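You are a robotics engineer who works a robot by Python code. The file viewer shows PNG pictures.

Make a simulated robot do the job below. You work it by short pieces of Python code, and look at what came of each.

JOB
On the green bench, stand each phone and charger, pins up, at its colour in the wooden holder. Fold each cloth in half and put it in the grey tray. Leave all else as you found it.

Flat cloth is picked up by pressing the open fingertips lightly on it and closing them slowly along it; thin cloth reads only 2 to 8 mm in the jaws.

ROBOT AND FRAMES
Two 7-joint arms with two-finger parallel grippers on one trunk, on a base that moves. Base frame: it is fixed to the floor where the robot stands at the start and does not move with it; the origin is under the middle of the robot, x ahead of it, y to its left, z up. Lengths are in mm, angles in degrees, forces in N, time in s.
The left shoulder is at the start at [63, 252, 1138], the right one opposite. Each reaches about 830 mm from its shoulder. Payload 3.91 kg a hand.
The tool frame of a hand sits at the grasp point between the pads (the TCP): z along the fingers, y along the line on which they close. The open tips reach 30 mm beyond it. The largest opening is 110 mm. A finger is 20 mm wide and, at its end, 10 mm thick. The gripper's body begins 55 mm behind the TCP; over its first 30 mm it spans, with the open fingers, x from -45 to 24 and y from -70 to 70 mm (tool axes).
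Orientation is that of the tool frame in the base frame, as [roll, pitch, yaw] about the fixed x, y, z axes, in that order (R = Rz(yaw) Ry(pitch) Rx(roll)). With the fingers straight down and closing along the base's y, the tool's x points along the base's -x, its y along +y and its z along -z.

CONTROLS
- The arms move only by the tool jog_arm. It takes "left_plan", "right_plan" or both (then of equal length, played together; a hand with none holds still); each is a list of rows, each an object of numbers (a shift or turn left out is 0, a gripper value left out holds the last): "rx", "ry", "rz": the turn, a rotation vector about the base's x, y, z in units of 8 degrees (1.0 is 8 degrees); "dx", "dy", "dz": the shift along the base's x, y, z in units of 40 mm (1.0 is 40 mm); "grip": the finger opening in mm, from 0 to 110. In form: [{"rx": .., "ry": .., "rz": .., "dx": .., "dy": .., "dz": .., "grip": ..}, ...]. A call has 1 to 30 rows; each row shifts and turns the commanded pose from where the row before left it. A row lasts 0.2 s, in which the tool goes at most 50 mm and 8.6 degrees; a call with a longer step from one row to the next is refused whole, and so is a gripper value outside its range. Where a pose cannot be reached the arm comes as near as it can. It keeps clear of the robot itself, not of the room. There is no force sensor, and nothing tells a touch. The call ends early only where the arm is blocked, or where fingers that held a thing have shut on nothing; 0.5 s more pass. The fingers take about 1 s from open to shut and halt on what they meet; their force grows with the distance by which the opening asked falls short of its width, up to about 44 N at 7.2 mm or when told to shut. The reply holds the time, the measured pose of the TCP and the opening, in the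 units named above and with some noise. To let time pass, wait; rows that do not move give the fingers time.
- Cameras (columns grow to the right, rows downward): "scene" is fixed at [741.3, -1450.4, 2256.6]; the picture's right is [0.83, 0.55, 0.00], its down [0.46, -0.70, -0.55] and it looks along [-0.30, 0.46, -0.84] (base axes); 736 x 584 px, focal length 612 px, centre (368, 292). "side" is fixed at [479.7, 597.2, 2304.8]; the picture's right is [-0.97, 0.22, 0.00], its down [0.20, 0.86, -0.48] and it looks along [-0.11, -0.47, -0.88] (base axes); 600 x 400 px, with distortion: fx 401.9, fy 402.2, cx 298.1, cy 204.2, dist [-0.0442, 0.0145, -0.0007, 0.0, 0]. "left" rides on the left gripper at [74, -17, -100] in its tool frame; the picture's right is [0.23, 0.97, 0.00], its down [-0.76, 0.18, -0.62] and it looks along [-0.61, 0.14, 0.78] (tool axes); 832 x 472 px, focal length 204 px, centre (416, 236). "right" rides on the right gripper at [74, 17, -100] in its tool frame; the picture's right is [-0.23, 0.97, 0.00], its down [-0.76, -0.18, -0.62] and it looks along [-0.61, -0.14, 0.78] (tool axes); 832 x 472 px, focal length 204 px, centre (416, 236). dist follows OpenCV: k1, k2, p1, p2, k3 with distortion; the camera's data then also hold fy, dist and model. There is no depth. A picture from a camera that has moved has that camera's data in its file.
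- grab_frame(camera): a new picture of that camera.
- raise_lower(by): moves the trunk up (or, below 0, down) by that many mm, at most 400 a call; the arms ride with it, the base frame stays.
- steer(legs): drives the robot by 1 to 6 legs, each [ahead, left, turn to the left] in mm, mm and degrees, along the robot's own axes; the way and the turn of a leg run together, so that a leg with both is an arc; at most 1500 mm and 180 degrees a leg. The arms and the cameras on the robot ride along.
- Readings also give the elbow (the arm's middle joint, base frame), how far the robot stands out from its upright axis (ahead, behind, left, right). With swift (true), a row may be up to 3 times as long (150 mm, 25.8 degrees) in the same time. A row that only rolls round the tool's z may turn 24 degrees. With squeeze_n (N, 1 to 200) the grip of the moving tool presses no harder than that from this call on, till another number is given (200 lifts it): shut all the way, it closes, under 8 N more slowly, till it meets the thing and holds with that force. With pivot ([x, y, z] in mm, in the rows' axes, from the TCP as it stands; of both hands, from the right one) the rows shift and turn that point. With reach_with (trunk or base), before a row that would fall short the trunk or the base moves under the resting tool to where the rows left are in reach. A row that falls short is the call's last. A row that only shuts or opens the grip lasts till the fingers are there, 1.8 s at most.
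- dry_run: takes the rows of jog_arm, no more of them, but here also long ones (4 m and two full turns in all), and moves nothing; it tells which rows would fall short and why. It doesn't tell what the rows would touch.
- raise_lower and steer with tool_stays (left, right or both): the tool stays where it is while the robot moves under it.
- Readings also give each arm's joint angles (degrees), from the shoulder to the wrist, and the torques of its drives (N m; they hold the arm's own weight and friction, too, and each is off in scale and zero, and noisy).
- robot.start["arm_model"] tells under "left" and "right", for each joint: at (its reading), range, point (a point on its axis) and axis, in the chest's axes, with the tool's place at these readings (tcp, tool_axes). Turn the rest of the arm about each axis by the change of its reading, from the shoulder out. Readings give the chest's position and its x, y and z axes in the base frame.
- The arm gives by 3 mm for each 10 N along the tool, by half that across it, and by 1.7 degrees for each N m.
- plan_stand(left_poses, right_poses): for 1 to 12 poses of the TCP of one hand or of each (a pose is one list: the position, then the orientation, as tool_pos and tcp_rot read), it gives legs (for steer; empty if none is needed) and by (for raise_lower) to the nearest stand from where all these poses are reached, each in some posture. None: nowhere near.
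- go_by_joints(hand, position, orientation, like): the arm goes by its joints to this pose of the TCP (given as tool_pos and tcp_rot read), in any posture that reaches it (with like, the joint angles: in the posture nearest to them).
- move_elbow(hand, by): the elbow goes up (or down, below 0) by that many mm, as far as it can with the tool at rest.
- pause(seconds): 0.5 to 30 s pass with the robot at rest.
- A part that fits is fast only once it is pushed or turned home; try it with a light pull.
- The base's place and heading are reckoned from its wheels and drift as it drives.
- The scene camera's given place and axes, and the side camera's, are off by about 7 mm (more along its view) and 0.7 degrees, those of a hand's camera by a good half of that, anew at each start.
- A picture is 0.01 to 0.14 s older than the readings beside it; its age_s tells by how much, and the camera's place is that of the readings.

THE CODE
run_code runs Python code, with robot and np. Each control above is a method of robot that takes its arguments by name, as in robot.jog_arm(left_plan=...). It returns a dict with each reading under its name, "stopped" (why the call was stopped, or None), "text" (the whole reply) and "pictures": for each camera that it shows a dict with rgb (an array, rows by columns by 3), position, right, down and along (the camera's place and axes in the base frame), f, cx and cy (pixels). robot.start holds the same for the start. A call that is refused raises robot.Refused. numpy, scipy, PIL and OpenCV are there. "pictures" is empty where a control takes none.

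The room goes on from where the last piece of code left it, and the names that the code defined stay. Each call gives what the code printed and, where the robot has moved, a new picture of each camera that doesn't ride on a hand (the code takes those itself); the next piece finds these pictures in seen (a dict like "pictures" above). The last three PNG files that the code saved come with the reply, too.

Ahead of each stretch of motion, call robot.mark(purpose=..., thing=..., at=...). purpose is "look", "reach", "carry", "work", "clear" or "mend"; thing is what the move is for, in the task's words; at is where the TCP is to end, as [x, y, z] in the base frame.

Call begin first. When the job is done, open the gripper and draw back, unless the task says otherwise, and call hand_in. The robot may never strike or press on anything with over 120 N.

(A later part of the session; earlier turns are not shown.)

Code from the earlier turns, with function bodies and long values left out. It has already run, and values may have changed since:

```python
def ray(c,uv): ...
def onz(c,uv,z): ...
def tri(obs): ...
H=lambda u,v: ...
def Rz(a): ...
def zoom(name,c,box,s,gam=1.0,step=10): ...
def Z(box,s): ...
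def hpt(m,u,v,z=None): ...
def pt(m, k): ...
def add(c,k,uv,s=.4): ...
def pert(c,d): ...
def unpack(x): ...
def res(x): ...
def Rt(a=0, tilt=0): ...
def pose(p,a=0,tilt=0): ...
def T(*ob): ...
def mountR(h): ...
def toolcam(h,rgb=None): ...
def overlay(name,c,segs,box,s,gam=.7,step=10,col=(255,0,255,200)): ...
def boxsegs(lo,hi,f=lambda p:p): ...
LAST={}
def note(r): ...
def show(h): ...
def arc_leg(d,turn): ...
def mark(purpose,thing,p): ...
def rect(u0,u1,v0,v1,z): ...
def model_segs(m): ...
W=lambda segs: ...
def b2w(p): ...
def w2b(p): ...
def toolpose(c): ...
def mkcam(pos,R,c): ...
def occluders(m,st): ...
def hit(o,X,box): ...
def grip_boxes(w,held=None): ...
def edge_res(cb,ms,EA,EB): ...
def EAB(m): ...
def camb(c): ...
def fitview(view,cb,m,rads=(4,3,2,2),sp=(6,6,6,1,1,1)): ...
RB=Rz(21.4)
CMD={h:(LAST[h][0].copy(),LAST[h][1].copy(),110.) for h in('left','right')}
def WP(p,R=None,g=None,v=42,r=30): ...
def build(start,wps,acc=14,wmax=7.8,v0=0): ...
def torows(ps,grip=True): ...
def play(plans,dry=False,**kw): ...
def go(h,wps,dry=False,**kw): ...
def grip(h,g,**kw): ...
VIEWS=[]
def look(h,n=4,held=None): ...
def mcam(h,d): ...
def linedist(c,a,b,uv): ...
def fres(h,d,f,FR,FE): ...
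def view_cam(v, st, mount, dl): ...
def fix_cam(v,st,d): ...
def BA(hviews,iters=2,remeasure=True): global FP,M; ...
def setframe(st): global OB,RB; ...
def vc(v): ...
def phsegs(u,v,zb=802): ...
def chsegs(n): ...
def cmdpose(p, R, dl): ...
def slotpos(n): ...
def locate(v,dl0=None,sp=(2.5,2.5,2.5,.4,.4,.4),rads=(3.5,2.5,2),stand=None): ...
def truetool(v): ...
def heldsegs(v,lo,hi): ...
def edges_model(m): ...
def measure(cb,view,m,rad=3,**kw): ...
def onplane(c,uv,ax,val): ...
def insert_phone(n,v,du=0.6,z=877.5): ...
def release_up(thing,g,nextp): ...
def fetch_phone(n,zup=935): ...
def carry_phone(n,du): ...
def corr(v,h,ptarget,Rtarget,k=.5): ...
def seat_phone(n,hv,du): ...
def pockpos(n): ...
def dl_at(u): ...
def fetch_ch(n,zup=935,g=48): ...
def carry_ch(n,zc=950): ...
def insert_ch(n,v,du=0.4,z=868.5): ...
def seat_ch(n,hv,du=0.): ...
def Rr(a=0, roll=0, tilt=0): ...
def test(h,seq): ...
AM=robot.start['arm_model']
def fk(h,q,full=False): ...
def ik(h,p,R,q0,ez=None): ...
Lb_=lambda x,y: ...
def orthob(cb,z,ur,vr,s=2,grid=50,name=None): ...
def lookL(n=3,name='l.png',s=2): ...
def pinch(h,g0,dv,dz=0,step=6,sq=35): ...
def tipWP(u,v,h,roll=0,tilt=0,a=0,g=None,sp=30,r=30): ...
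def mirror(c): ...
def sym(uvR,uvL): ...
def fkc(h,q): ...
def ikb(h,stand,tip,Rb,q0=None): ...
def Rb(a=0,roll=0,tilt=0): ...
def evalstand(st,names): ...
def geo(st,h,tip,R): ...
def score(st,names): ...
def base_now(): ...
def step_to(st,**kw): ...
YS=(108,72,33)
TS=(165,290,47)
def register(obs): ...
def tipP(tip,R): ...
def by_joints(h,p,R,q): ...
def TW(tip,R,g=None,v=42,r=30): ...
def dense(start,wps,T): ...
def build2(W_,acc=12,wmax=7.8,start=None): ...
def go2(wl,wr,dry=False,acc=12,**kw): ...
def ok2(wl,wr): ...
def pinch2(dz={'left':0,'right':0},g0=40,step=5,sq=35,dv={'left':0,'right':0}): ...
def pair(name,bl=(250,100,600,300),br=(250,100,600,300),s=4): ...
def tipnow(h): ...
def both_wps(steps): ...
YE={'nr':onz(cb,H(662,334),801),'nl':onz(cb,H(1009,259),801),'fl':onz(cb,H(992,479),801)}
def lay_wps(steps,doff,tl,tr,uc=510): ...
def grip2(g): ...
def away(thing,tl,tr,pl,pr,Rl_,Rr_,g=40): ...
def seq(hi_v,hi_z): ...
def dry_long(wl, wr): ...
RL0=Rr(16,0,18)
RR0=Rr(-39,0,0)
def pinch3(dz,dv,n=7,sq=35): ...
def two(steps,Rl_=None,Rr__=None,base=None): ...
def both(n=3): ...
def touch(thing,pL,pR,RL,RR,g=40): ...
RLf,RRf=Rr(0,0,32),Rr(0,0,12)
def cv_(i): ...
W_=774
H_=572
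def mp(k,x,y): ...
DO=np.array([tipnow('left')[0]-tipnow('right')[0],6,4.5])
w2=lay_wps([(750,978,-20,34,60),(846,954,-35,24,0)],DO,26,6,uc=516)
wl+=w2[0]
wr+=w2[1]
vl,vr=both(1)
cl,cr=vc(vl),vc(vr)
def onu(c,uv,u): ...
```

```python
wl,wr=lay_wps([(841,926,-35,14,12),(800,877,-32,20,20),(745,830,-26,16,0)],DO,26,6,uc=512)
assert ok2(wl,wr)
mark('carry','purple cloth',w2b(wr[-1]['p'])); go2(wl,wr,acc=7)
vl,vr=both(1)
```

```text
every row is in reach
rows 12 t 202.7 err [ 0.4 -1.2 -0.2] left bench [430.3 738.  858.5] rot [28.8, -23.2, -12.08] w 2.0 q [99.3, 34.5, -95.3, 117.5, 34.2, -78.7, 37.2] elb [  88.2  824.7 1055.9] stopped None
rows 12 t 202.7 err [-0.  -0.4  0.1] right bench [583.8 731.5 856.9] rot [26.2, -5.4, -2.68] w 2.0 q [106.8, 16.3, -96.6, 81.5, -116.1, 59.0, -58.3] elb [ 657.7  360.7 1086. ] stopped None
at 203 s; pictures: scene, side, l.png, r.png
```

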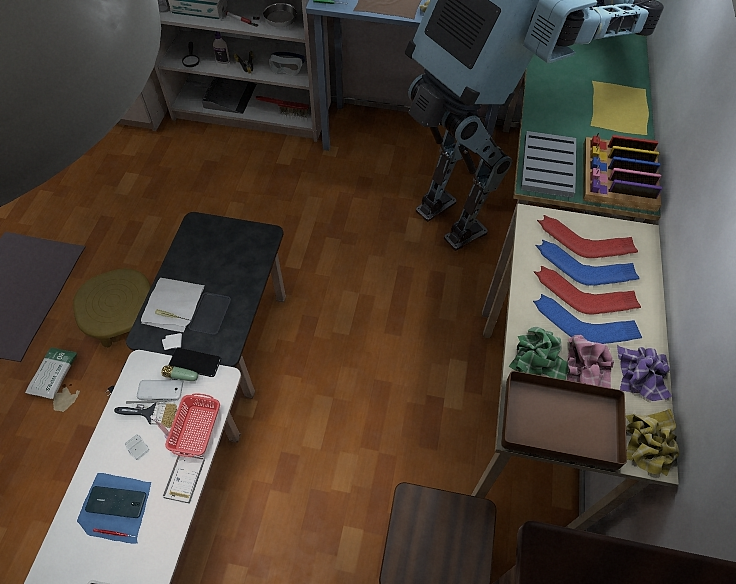

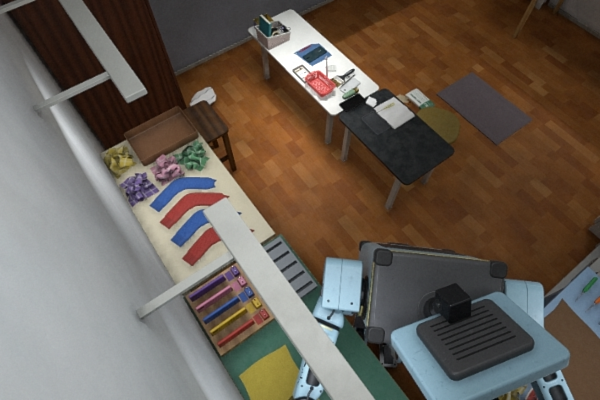

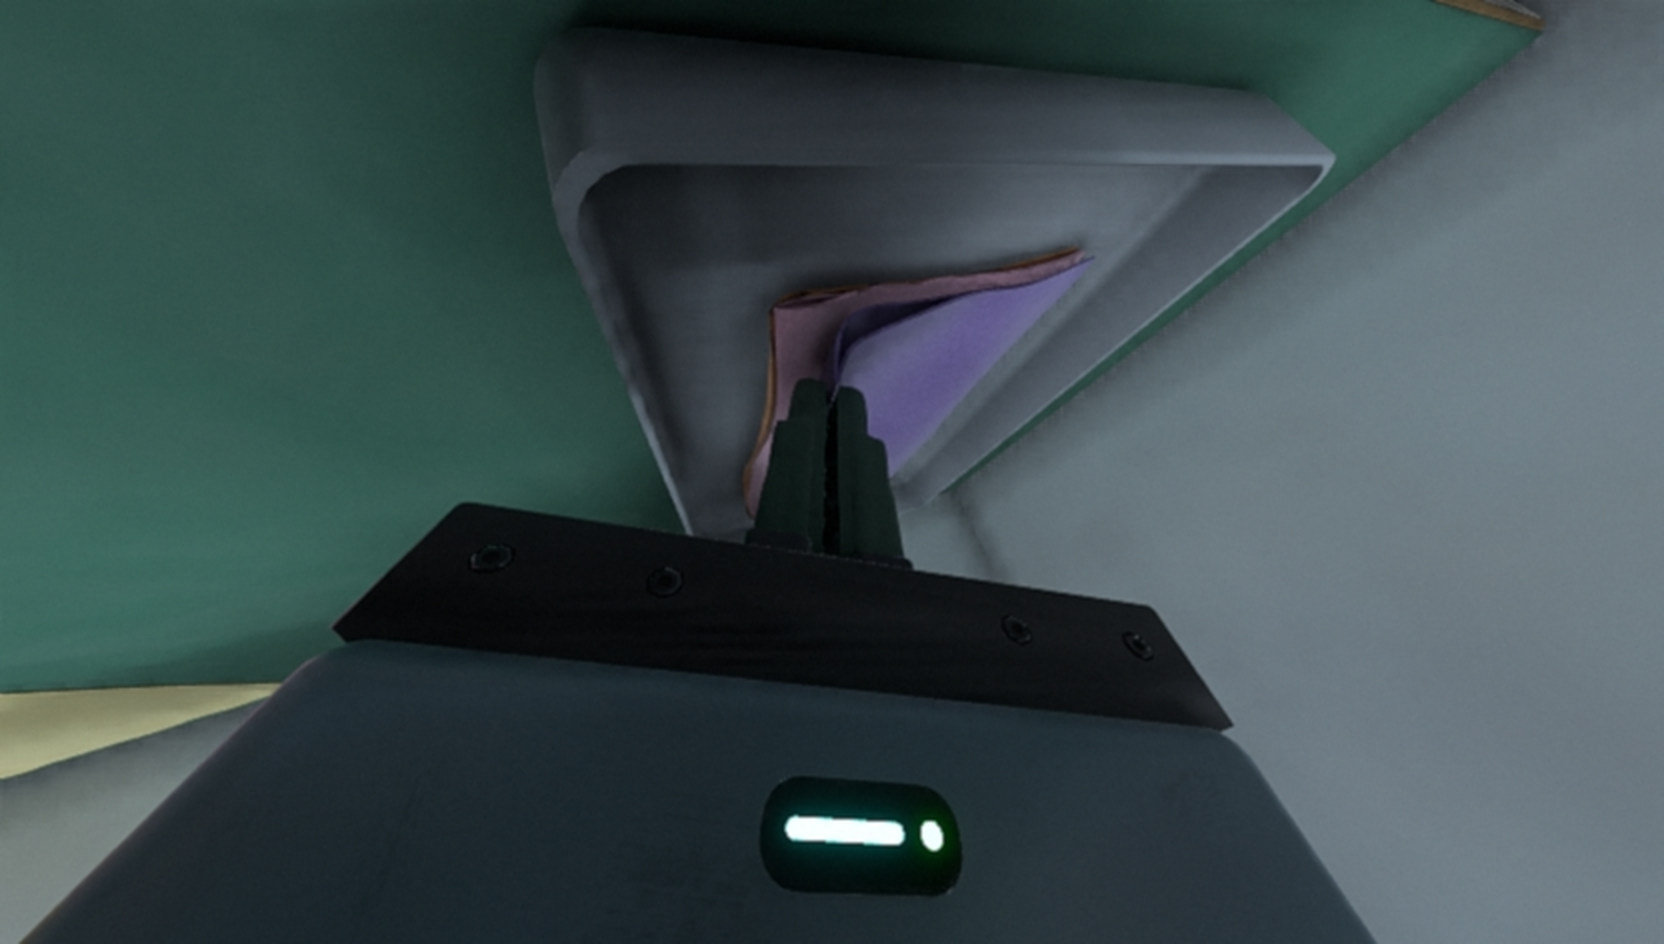

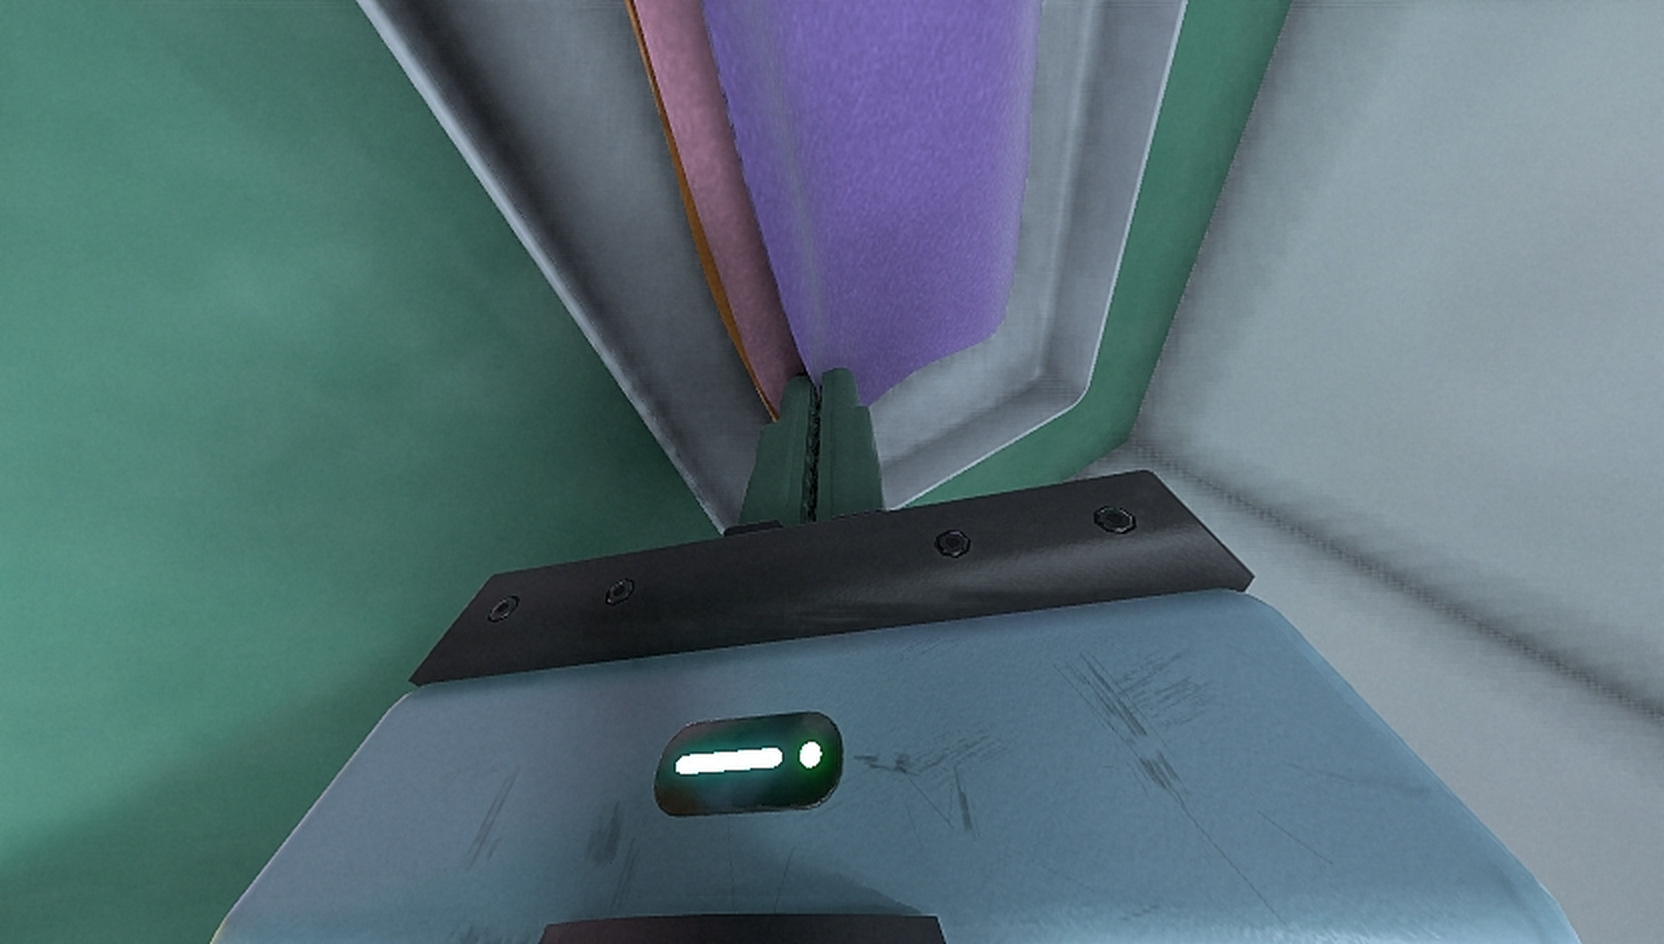

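```python
wl=[TW([450,700,910],Rr(0,-18,26)),TW([595,270,870],RLf),TW([609,267,807],RLf)]
wr=[TW([594,694,905],Rr(0,-18,6)),TW([739,260,866],RRf),TW([753,256,802],RRf)]
print(dry_long(wl,wr))
for st in (TS,YS,(130,150,36),(120,120,33),(140,180,36)):
    print(st,np.round(geo(st,'left',[609,267,807],RB.T@RLf)),np.round(geo(st,'right',[753,256,802],RB.T@RRf)))
print('ref',np.round(geo(TS,'left',[609,542,807],RB.T@RLf)),np.round(geo(TS,'right',[753,530,802],RB.T@RRf)),np.round(geo(TS,'left',[383,429,807],RB.T@RL0)),np.round(geo(TS,'right',[529,409,802],RB.T@RR0)))
print([ (j['range']) for j in AM['left']['joints']] if 'joints' in AM['left'] else AM['left'])
```

```text
left hand would fall short: row 11, 12, 13, 14 (row 11: the arm would meet the robot's body; short by 16.0 mm and 1.0 degrees; no clear posture reaches the last pose from here; it does with the base 0.0 mm ahead and -100.0 to the left; with reach_with the robot looks for a place from which the rows are in reach)
(165, 290, 47) [546. -44. 125. 527.] [350.  84. 251. -39.]
(108, 72, 33) [493.  -1. 347. 494.] [559.  20. 509. -30.]
(130, 150, 36) [497. -14. 280. 518.] [482.  40. 436. -39.]
(120, 120, 33) [489.  -7. 311. 514.] [520.  29. 473. -35.]
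(140, 180, 36) [497. -17. 254. 528.] [457.  45. 410. -40.]
ref [492.  -5. 326. 733.] [498.  35. 452. 232.] [333. -10.  99. 708.] [303.  44. 239. 182.]
{'at': [5.4, 115.25, 19.91, 125.12, 107.87, -74.14, 41.57], 'range': [[-66.0, 170.0], [-23.0, 147.0], [-147.0, 147.0], [2.0, 144.0], [-164.0, 164.0], [-115.0, 115.0], [-172.0, 172.0]], 'point': [[20.0, 182.0, 0.0], [20.0, 252.0, 0.0], [16.0, 342.3, 42.4], [33.9, 548.7, 153.2], [123.7, 505.5, 178.2], [283.5, 372.0, 194.7], [308.2, 371.9, 145.5]], 'axis': [[0.0, -1.0, 0.0], [0.9956, 0.0, 0.0941], [0.0401, -0.9045, -0.4246], [0.4191, 0.401, -0.8146], [-0.765, 0.6391, -0.079], [-0.594, -0.7477, -0.2969], [-0.4484, 0.0012, 0.8939]], 'slides': [False, False, False, False, False, False, False], 'tcp': [368.7, 371.8, 24.8], 'tool_axes': [[-0.8939, 0.0007, -0.4484], [0.0012, 1.0, -0.0008], [0.4484, -0.0012, -0.8939]]}
at 206 s; pictures: scene, side
```

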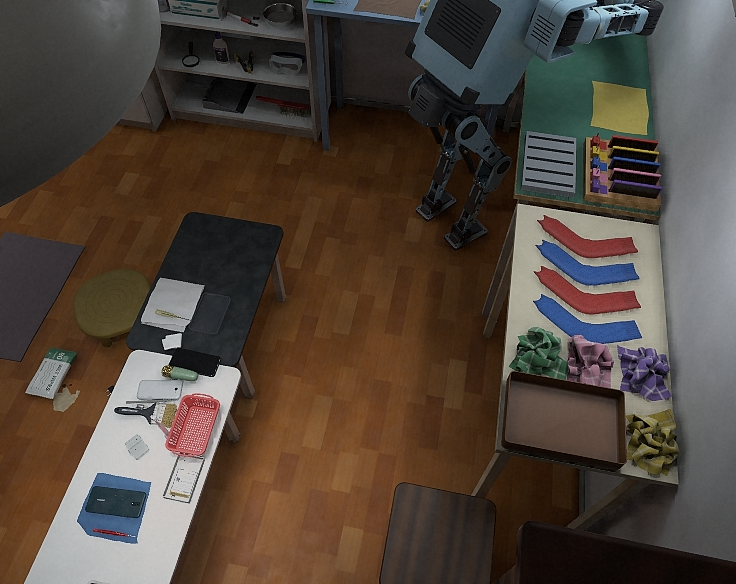

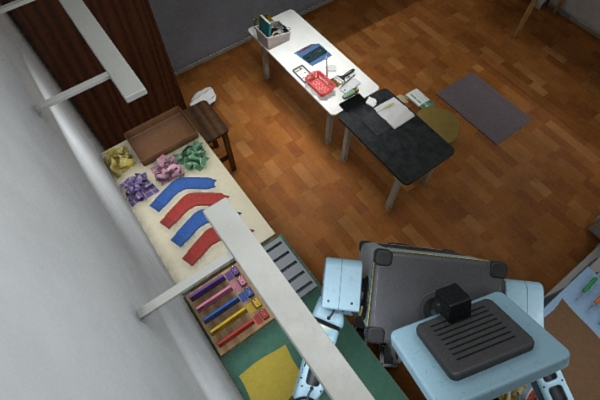

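```python
YS=(120,112,33); b0=base_now(); print(b0)
def prestep(tip,R,st):
    Rd=Rz(b0[2]-st[2]); t=Rd@(np.array(tip,float)-[st[0],st[1],0])+[b0[0],b0[1],0]; return t,RB@Rd@RB.T@R
tl_,Rl2=prestep([580,268,890],RLf,YS); tr_,Rr2=prestep([724,260,886],RRf,YS); print(tl_,tr_)
wl,wr=both_wps([([0,-14,30],-26,26,6,18,10),([6,-40,66],-18,27,7,34,50)])
wl.append(TW(tl_,Rl2,40)); wr.append(TW(tr_,Rr2,40))
for w in(wl,wr): w[0]['g']=18; w[1]['g']=22
assert ok2(wl,wr)
mark('clear','purple cloth',w2b(wr[1]['p'])); grip2(18)
go2(wl,wr)
vl,vr=both(2)
```

```text
[165.2 290.1  47.2]
[572.8 554.3 890. ] [714.3 582.  886. ]
every row is in reach
left bench [429.8 738.1 858.7] rot [28.5, -23.3, -11.98] w 18.0 q [99.3, 34.7, -95.1, 117.6, 34.4, -78.5, 37.1] elb [  87.   824.9 1055.9] stopped None
right bench [584.  731.7 857.3] rot [26.2, -5.4, -2.68] w 18.0 q [106.8, 16.3, -96.6, 81.4, -116.1, 59.0, -58.3] elb [ 657.7  360.7 1086. ] stopped None
rows 11 t 211.7 err [-0.2 -0.3 -0.1] left bench [557.2 550.1 915.3] rot [0.1, -32.0, 14.12] w 40.9 q [97.8, 4.2, -84.1, 103.4, 44.4, -83.8, 63.3] elb [ 240.5  739.5 1041.1] stopped None
rows 11 t 211.7 err [-0.1  0.1  0.1] right bench [708.2 580.5 915.4] rot [0.2, -12.0, 14.12] w 41.2 q [118.7, 34.8, -100.8, 90.9, -100.2, 80.5, -89.1] elb [ 709.5  268.1 1150.2] stopped None
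at 212 s; pictures: scene, side, l.png, r.png
```

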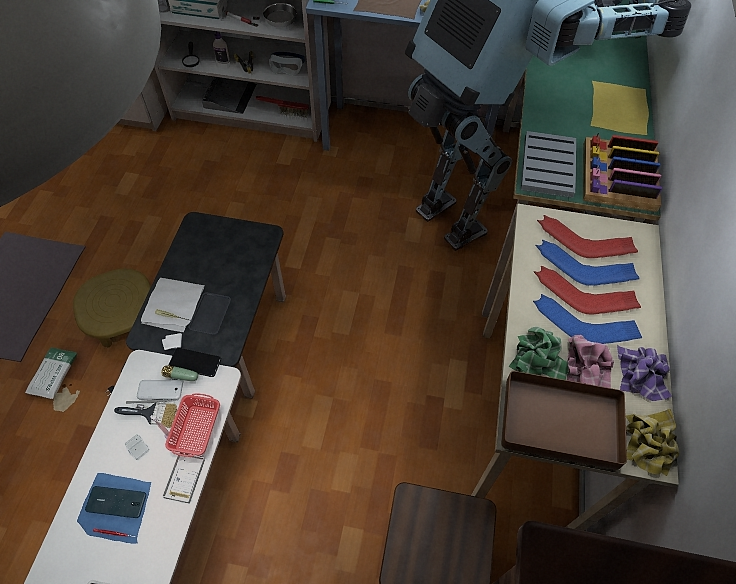

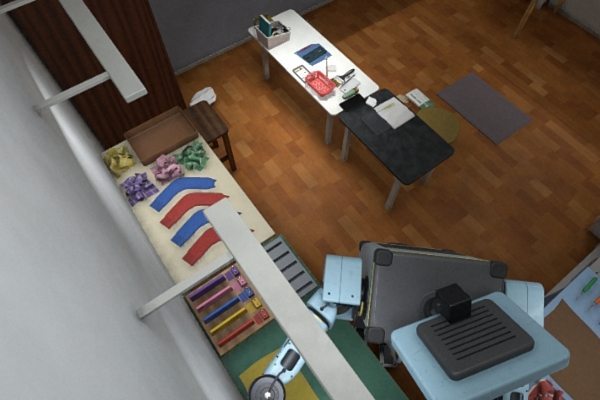

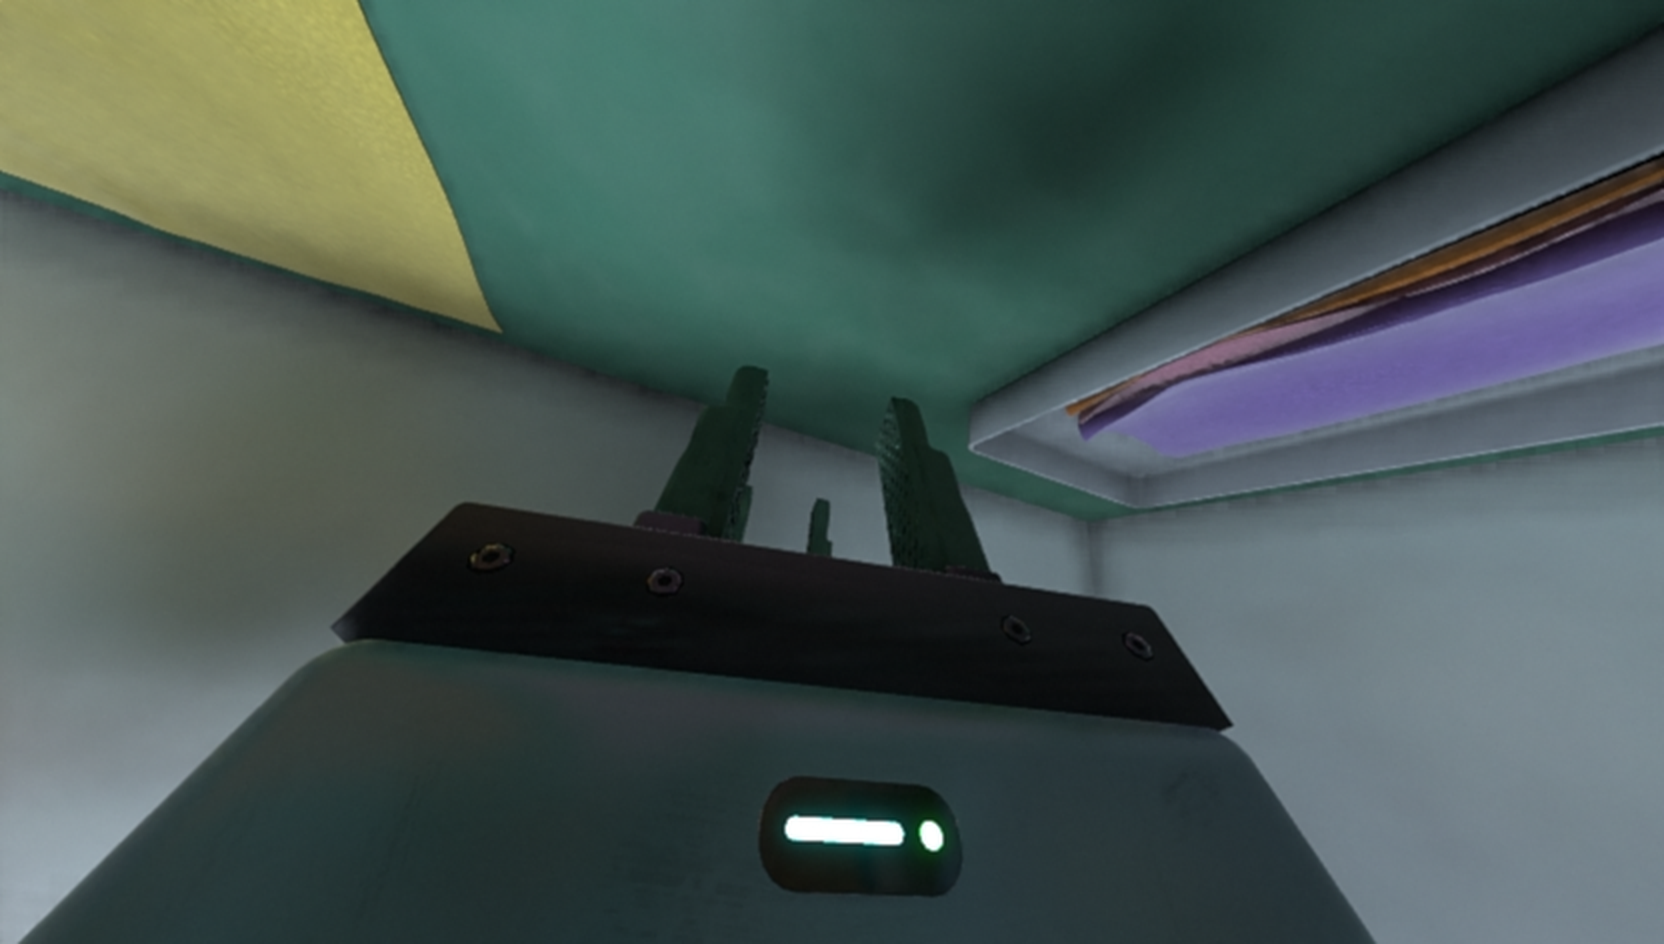

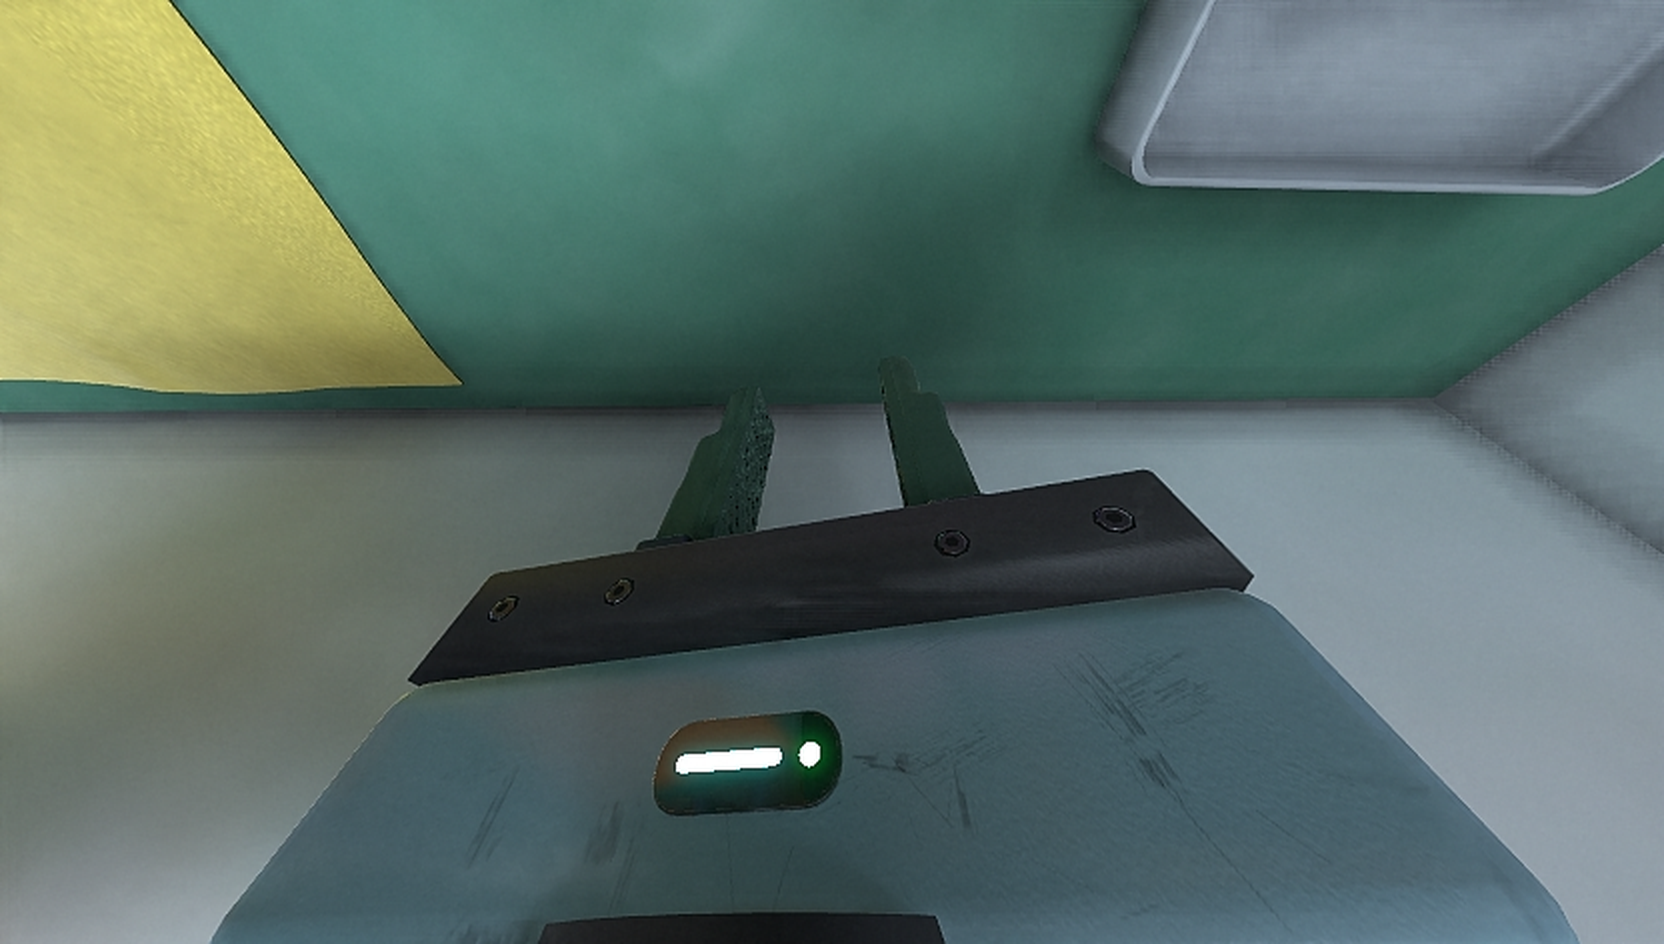

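```python
mark('reach','yellow cloth',[718,260,915]); step_to(YS)
vl,vr=both(3)
```

```text
leg [-149.7 -107.4  -14.2]
base [116.6 114.   33.2] None 213.7
left bench [562.3 269.4 916. ] rot [0.1, -32.1, 0.12] w 40.9 q [97.8, 4.2, -84.1, 103.4, 44.4, -83.9, 63.2] elb [ 300.7  530.2 1041. ] stopped None
right bench [716.3 262.5 916.2] rot [0.2, -12.0, 0.12] w 41.2 q [118.7, 34.8, -100.7, 90.9, -100.2, 80.5, -89.1] elb [ 642.1  -40.3 1150.1] stopped None
at 214 s; pictures: scene, side, l.png, r.png
```

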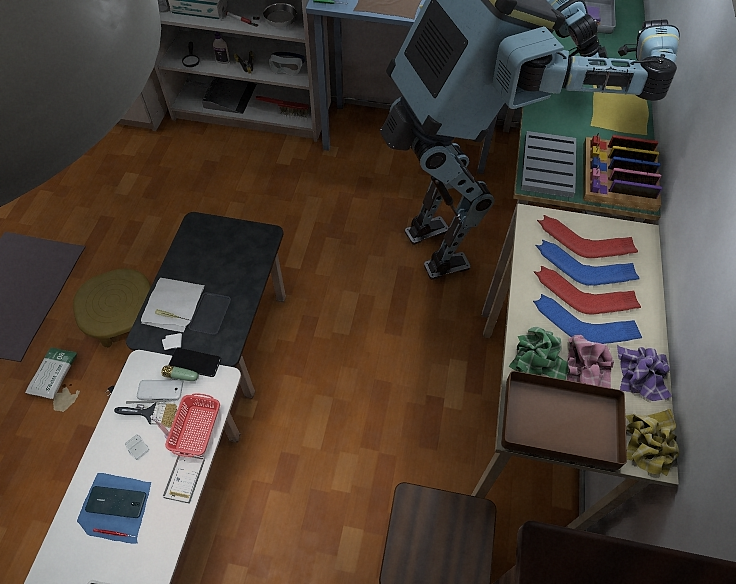

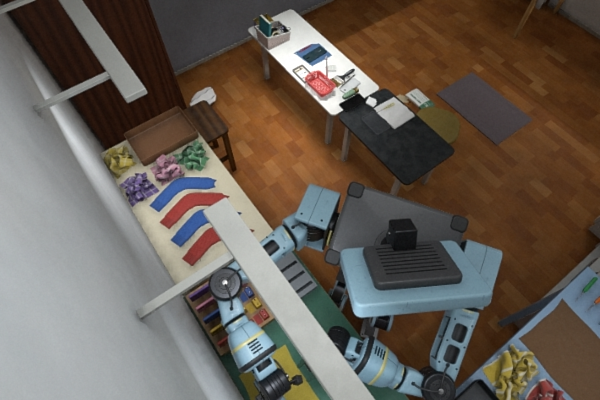

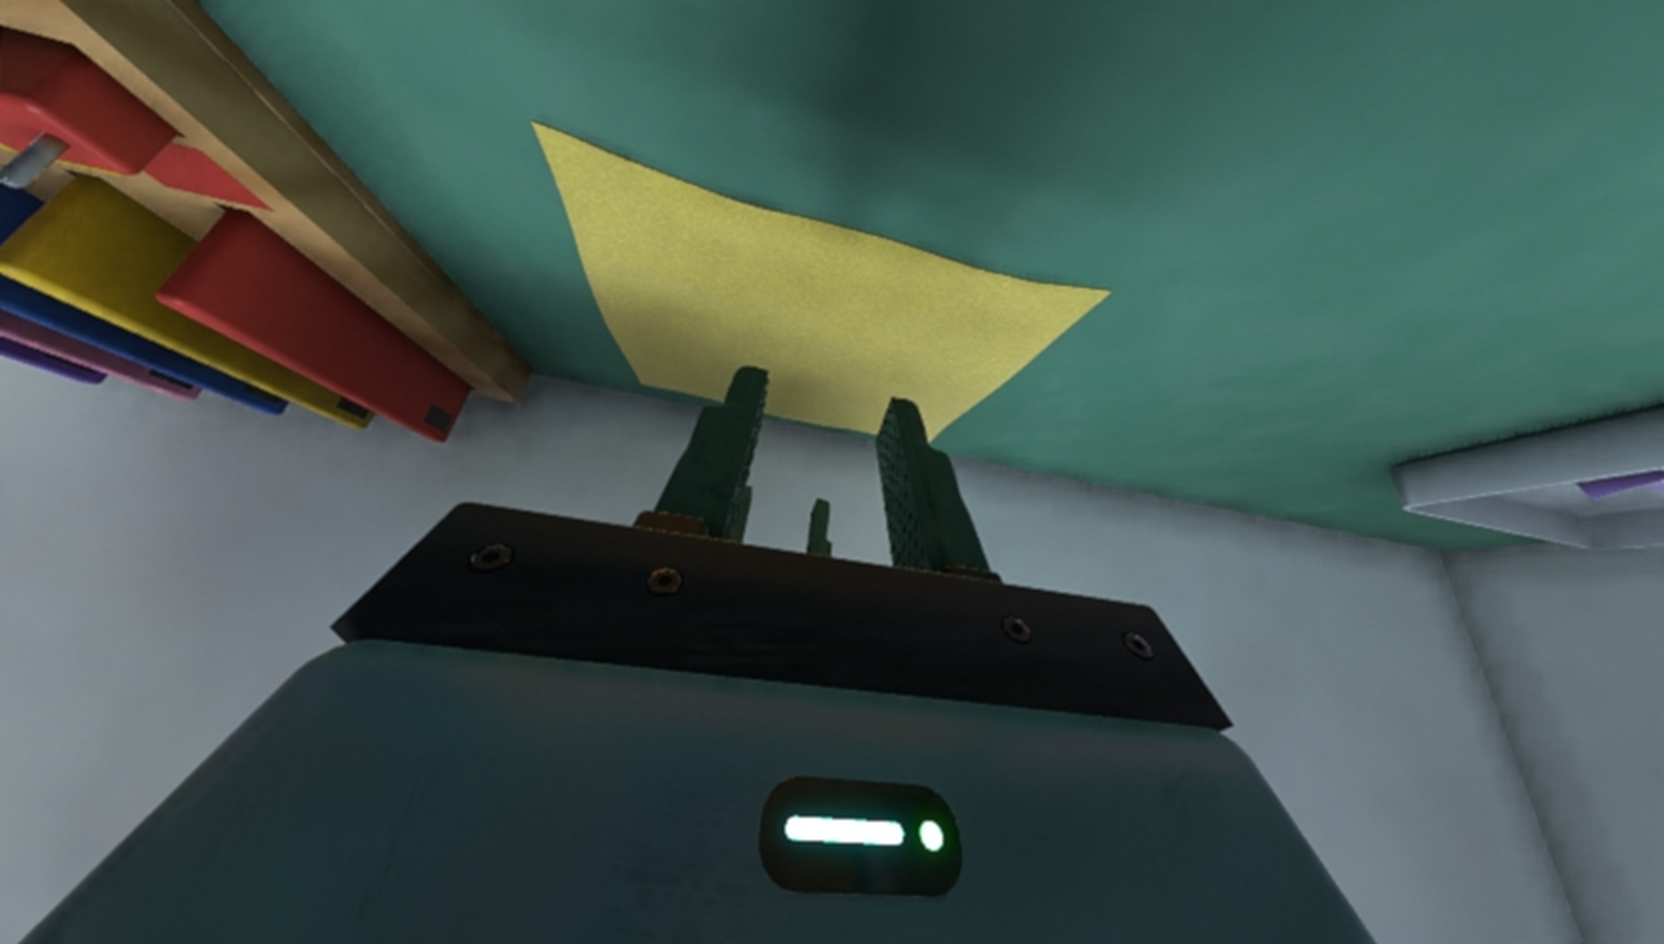

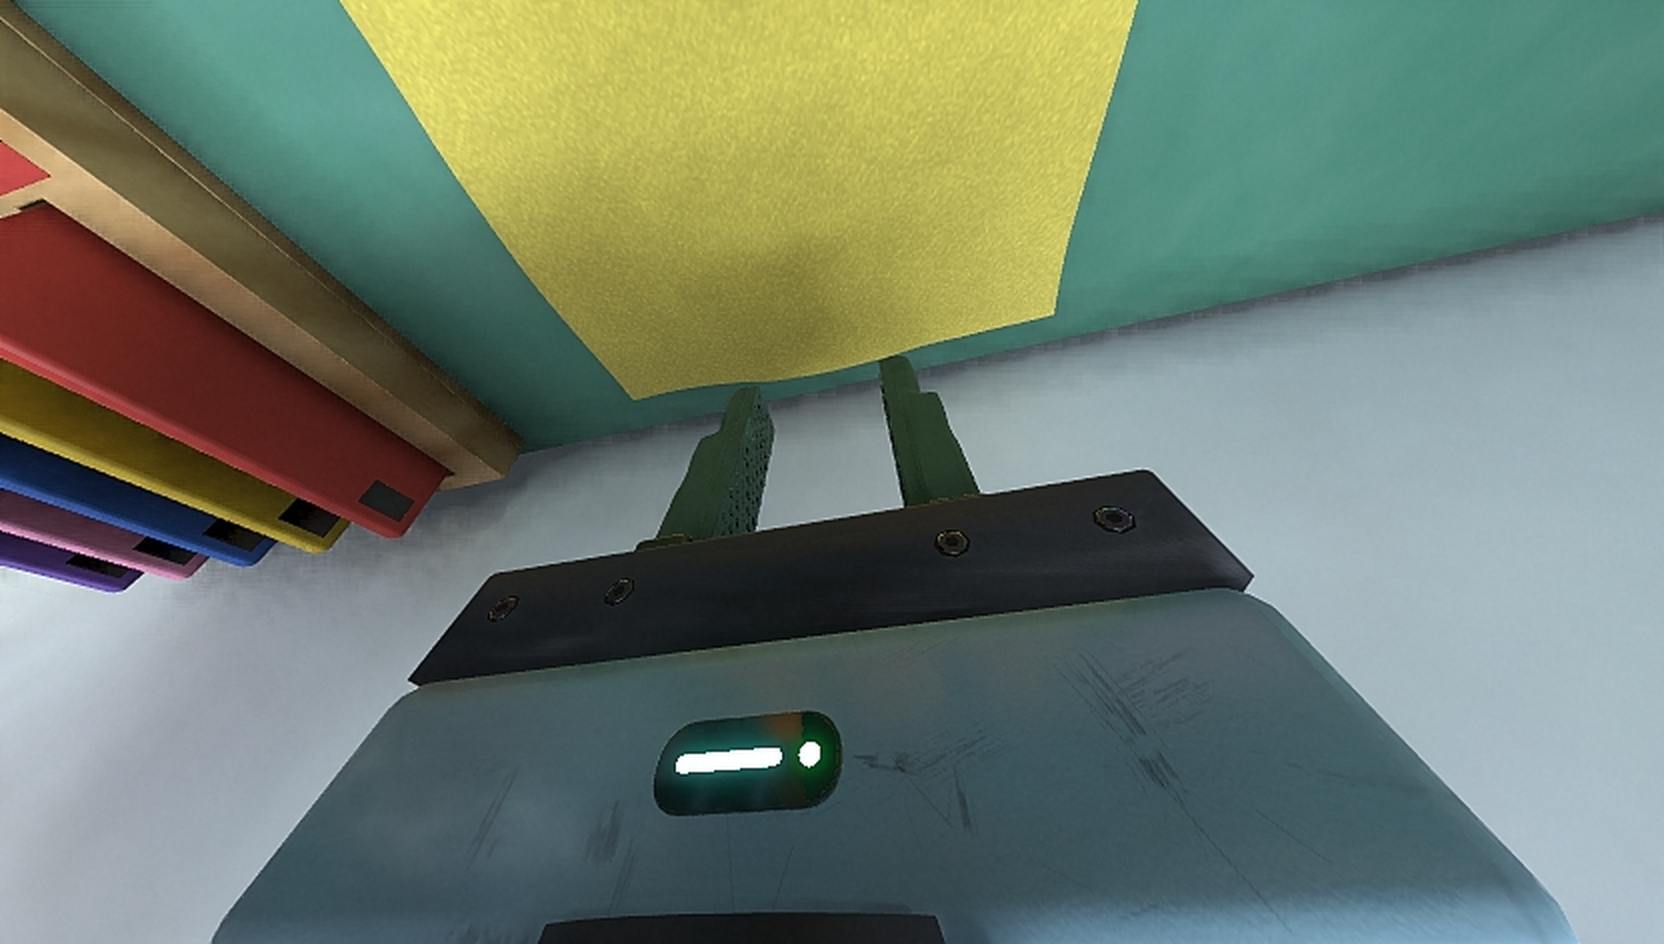

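```python
cl,cr=vc(vl),vc(vr)
n0,n1,nm_=onz(cl,H(531,121),803),onz(cl,H(1112,292),803),onz(cl,H(835,226),803); print(n0,n1,nm_,(n0+n1)/2)
f0,f1,fm=onz(cr,H(633,400),801),onz(cr,H(1055,315),801),onz(cr,H(815,375),801); print(f0,f1,fm,(f0+f1)/2)
print('wall',onz(cr,H(700,414),800),onz(cr,H(1300,283),800))
print(YE, LAST['r']['chest position'])
```

```text
[571.1 146.7 803. ] [575.  393.5 803. ] [579.8 262.5 803. ] [573.1 270.1 803. ]
[765.2 135.5 801. ] [769.4 385.  801. ] [775.1 248.7 801. ] [767.3 260.3 801. ]
wall [787.  168.9 800. ] [782.9 512.5 800. ]
{'nr': array([575.5, 139.7, 801. ]), 'nl': array([581.1, 386.4, 801. ]), 'fl': array([772.8, 378.5, 801. ])} [100.2, 187.4, 1151.8]
at 214 s; pictures: none, as the robot has not moved
```

```python
touch('yellow cloth',[607.5,270.3,806.8],[751,260.2,801.5],RLf,RRf)
ez_=[(w2b(LAST[h][0])-w2b(CMD[h][0]))[2] for h in('left','right')]; print(ez_)
if min(ez_)>1.2:
    mark('work','yellow cloth',w2b(CMD['right'][0]))
    pinch2({'left':min(0,ez_[0]-2.4),'right':min(0,ez_[1]-2.6)})
a,b=pair('p.png',(250,60,600,280),(250,60,600,280),3.5)
```

```text
every row is in reach
rows 7 t 215.8 err [ 0.4 -0.3  2.1] left bench [592.  270.  834.3] rot [-0.1, -32.1, 0.22] w 40.3 q [91.7, 1.6, -89.4, 91.1, 38.2, -73.1, 60.2] elb [ 296.4  509.5 1006.1] stopped None
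rows 7 t 215.8 err [ 0.6 -0.6  2.5] right bench [745.4 259.6 833.3] rot [0.0, -12.2, 0.12] w 37.4 q [110.5, 32.4, -103.0, 81.0, -105.0, 72.3, -93.5] elb [ 639.   -28.7 1107. ] stopped None
[np.float64(2.058557115307167), np.float64(2.4555719779857554)]
rows 10 t 219.6 err [ 0.  -0.5  2.2] left bench [591.6 269.8 834.1] rot [0.0, -32.4, -0.08] w 2.0 q [91.6, 1.8, -89.4, 91.3, 37.8, -72.9, 60.1] elb [ 296.4  509.5 1005. ] stopped None
rows 10 t 219.6 err [ 0.3 -0.1  2.6] right bench [745.  260.1 833.3] rot [0.1, -12.1, -0.28] w 2.3 q [110.5, 32.4, -102.9, 80.9, -104.9, 72.4, -93.2] elb [ 639.3  -27.6 1106.8] stopped None
at 220 s; pictures: scene, side, p.png
```

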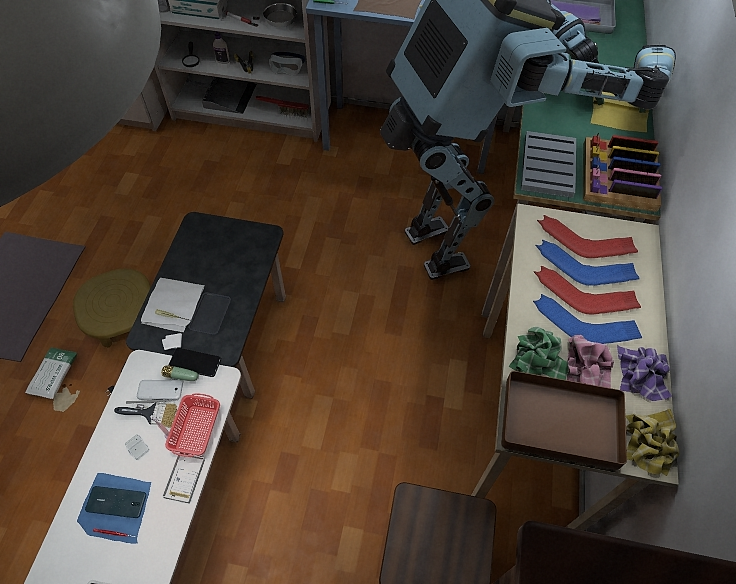

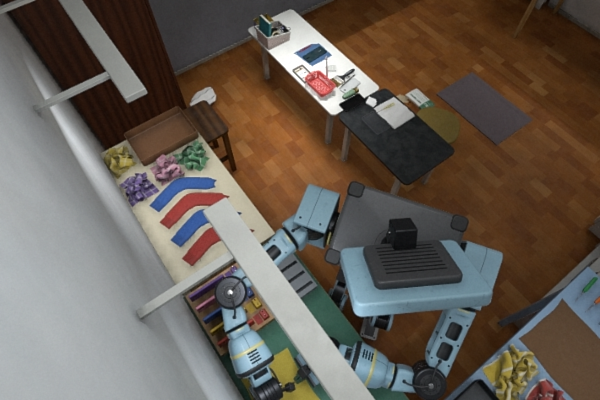

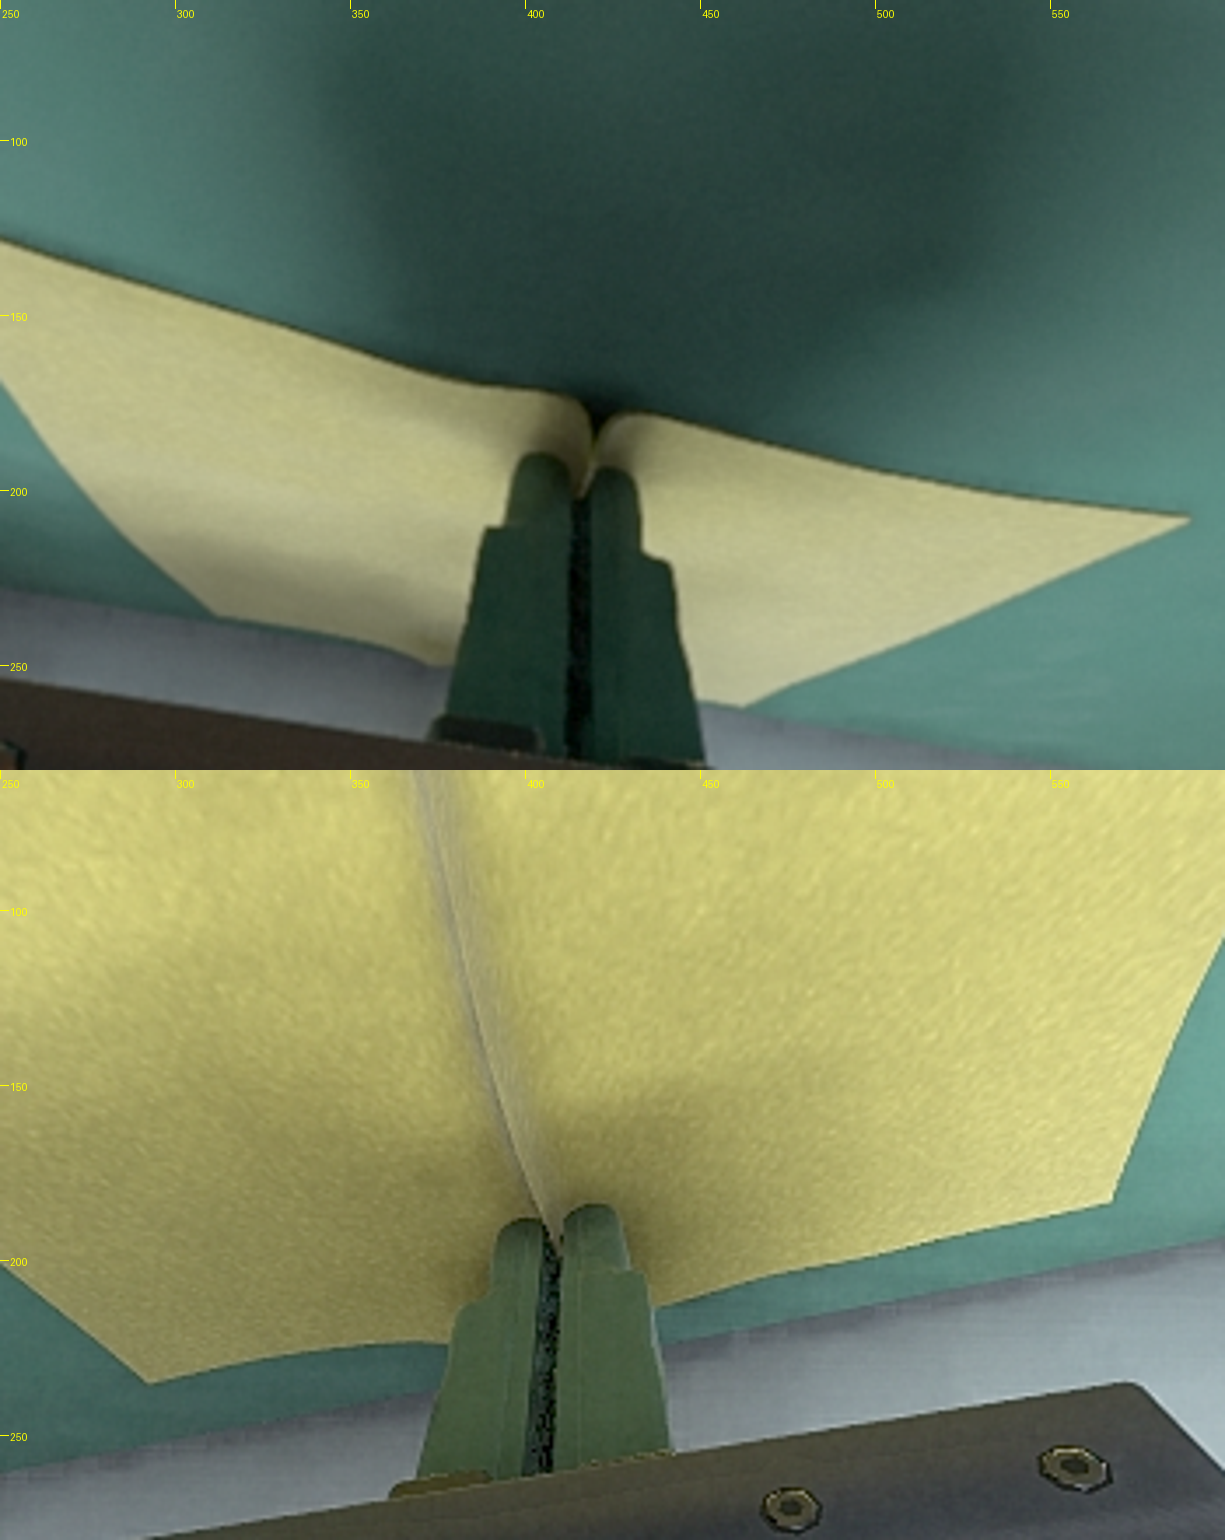

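```python
DO=np.array([tipnow('left')[0]-tipnow('right')[0],6,4.5]); print(DO)
b0=base_now(); TS2=(163,292,47)
pr_=np.array([628,655,982.])
tl_,Rl2=prestep(pr_+DO,Rr(0,-8,28),TS2); tr_,Rr2=prestep(pr_,Rr(0,-8,8),TS2); print(tl_,tr_)
wl,wr=both_wps([([-4,0,85],0,32,12,22,40),([-30,20,150],-2,31,11,26,40)])
wl.append(TW(tl_,Rl2,v=28,r=0)); wr.append(TW(tr_,Rr2,v=28,r=0))
assert ok2(wl,wr)
mark('carry','yellow cloth',w2b(wr[-1]['p'])); r=go2(wl,wr,acc=7)
assert not r['stopped'] and min(LAST['left'][2],LAST['right'][2])>1.2
vl,vr=both(1)
```

```text
[-143.5    6.     4.5]
[516.6 395.4 986.5] [654.6 355.4 982. ]
every row is in reach
rows 14 t 222.9 err [ 0.  -1.  -0.1] left bench [ 502.1  394.2 1012.6] rot [9.1, -27.8, -17.78] w 2.0 q [106.7, 25.6, -73.4, 118.2, 63.5, -89.0, 39.2] elb [ 226.   628.1 1099.9] stopped None
rows 14 t 222.9 err [ 0.4 -0.8  0.4] right bench [ 649.9  351.6 1011.8] rot [8.3, -8.0, -14.98] w 2.0 q [124.7, 23.3, -92.8, 87.7, -92.7, 86.2, -67.7] elb [ 628.9   23.9 1189. ] stopped None
at 224 s; pictures: scene, side, l.png, r.png
```

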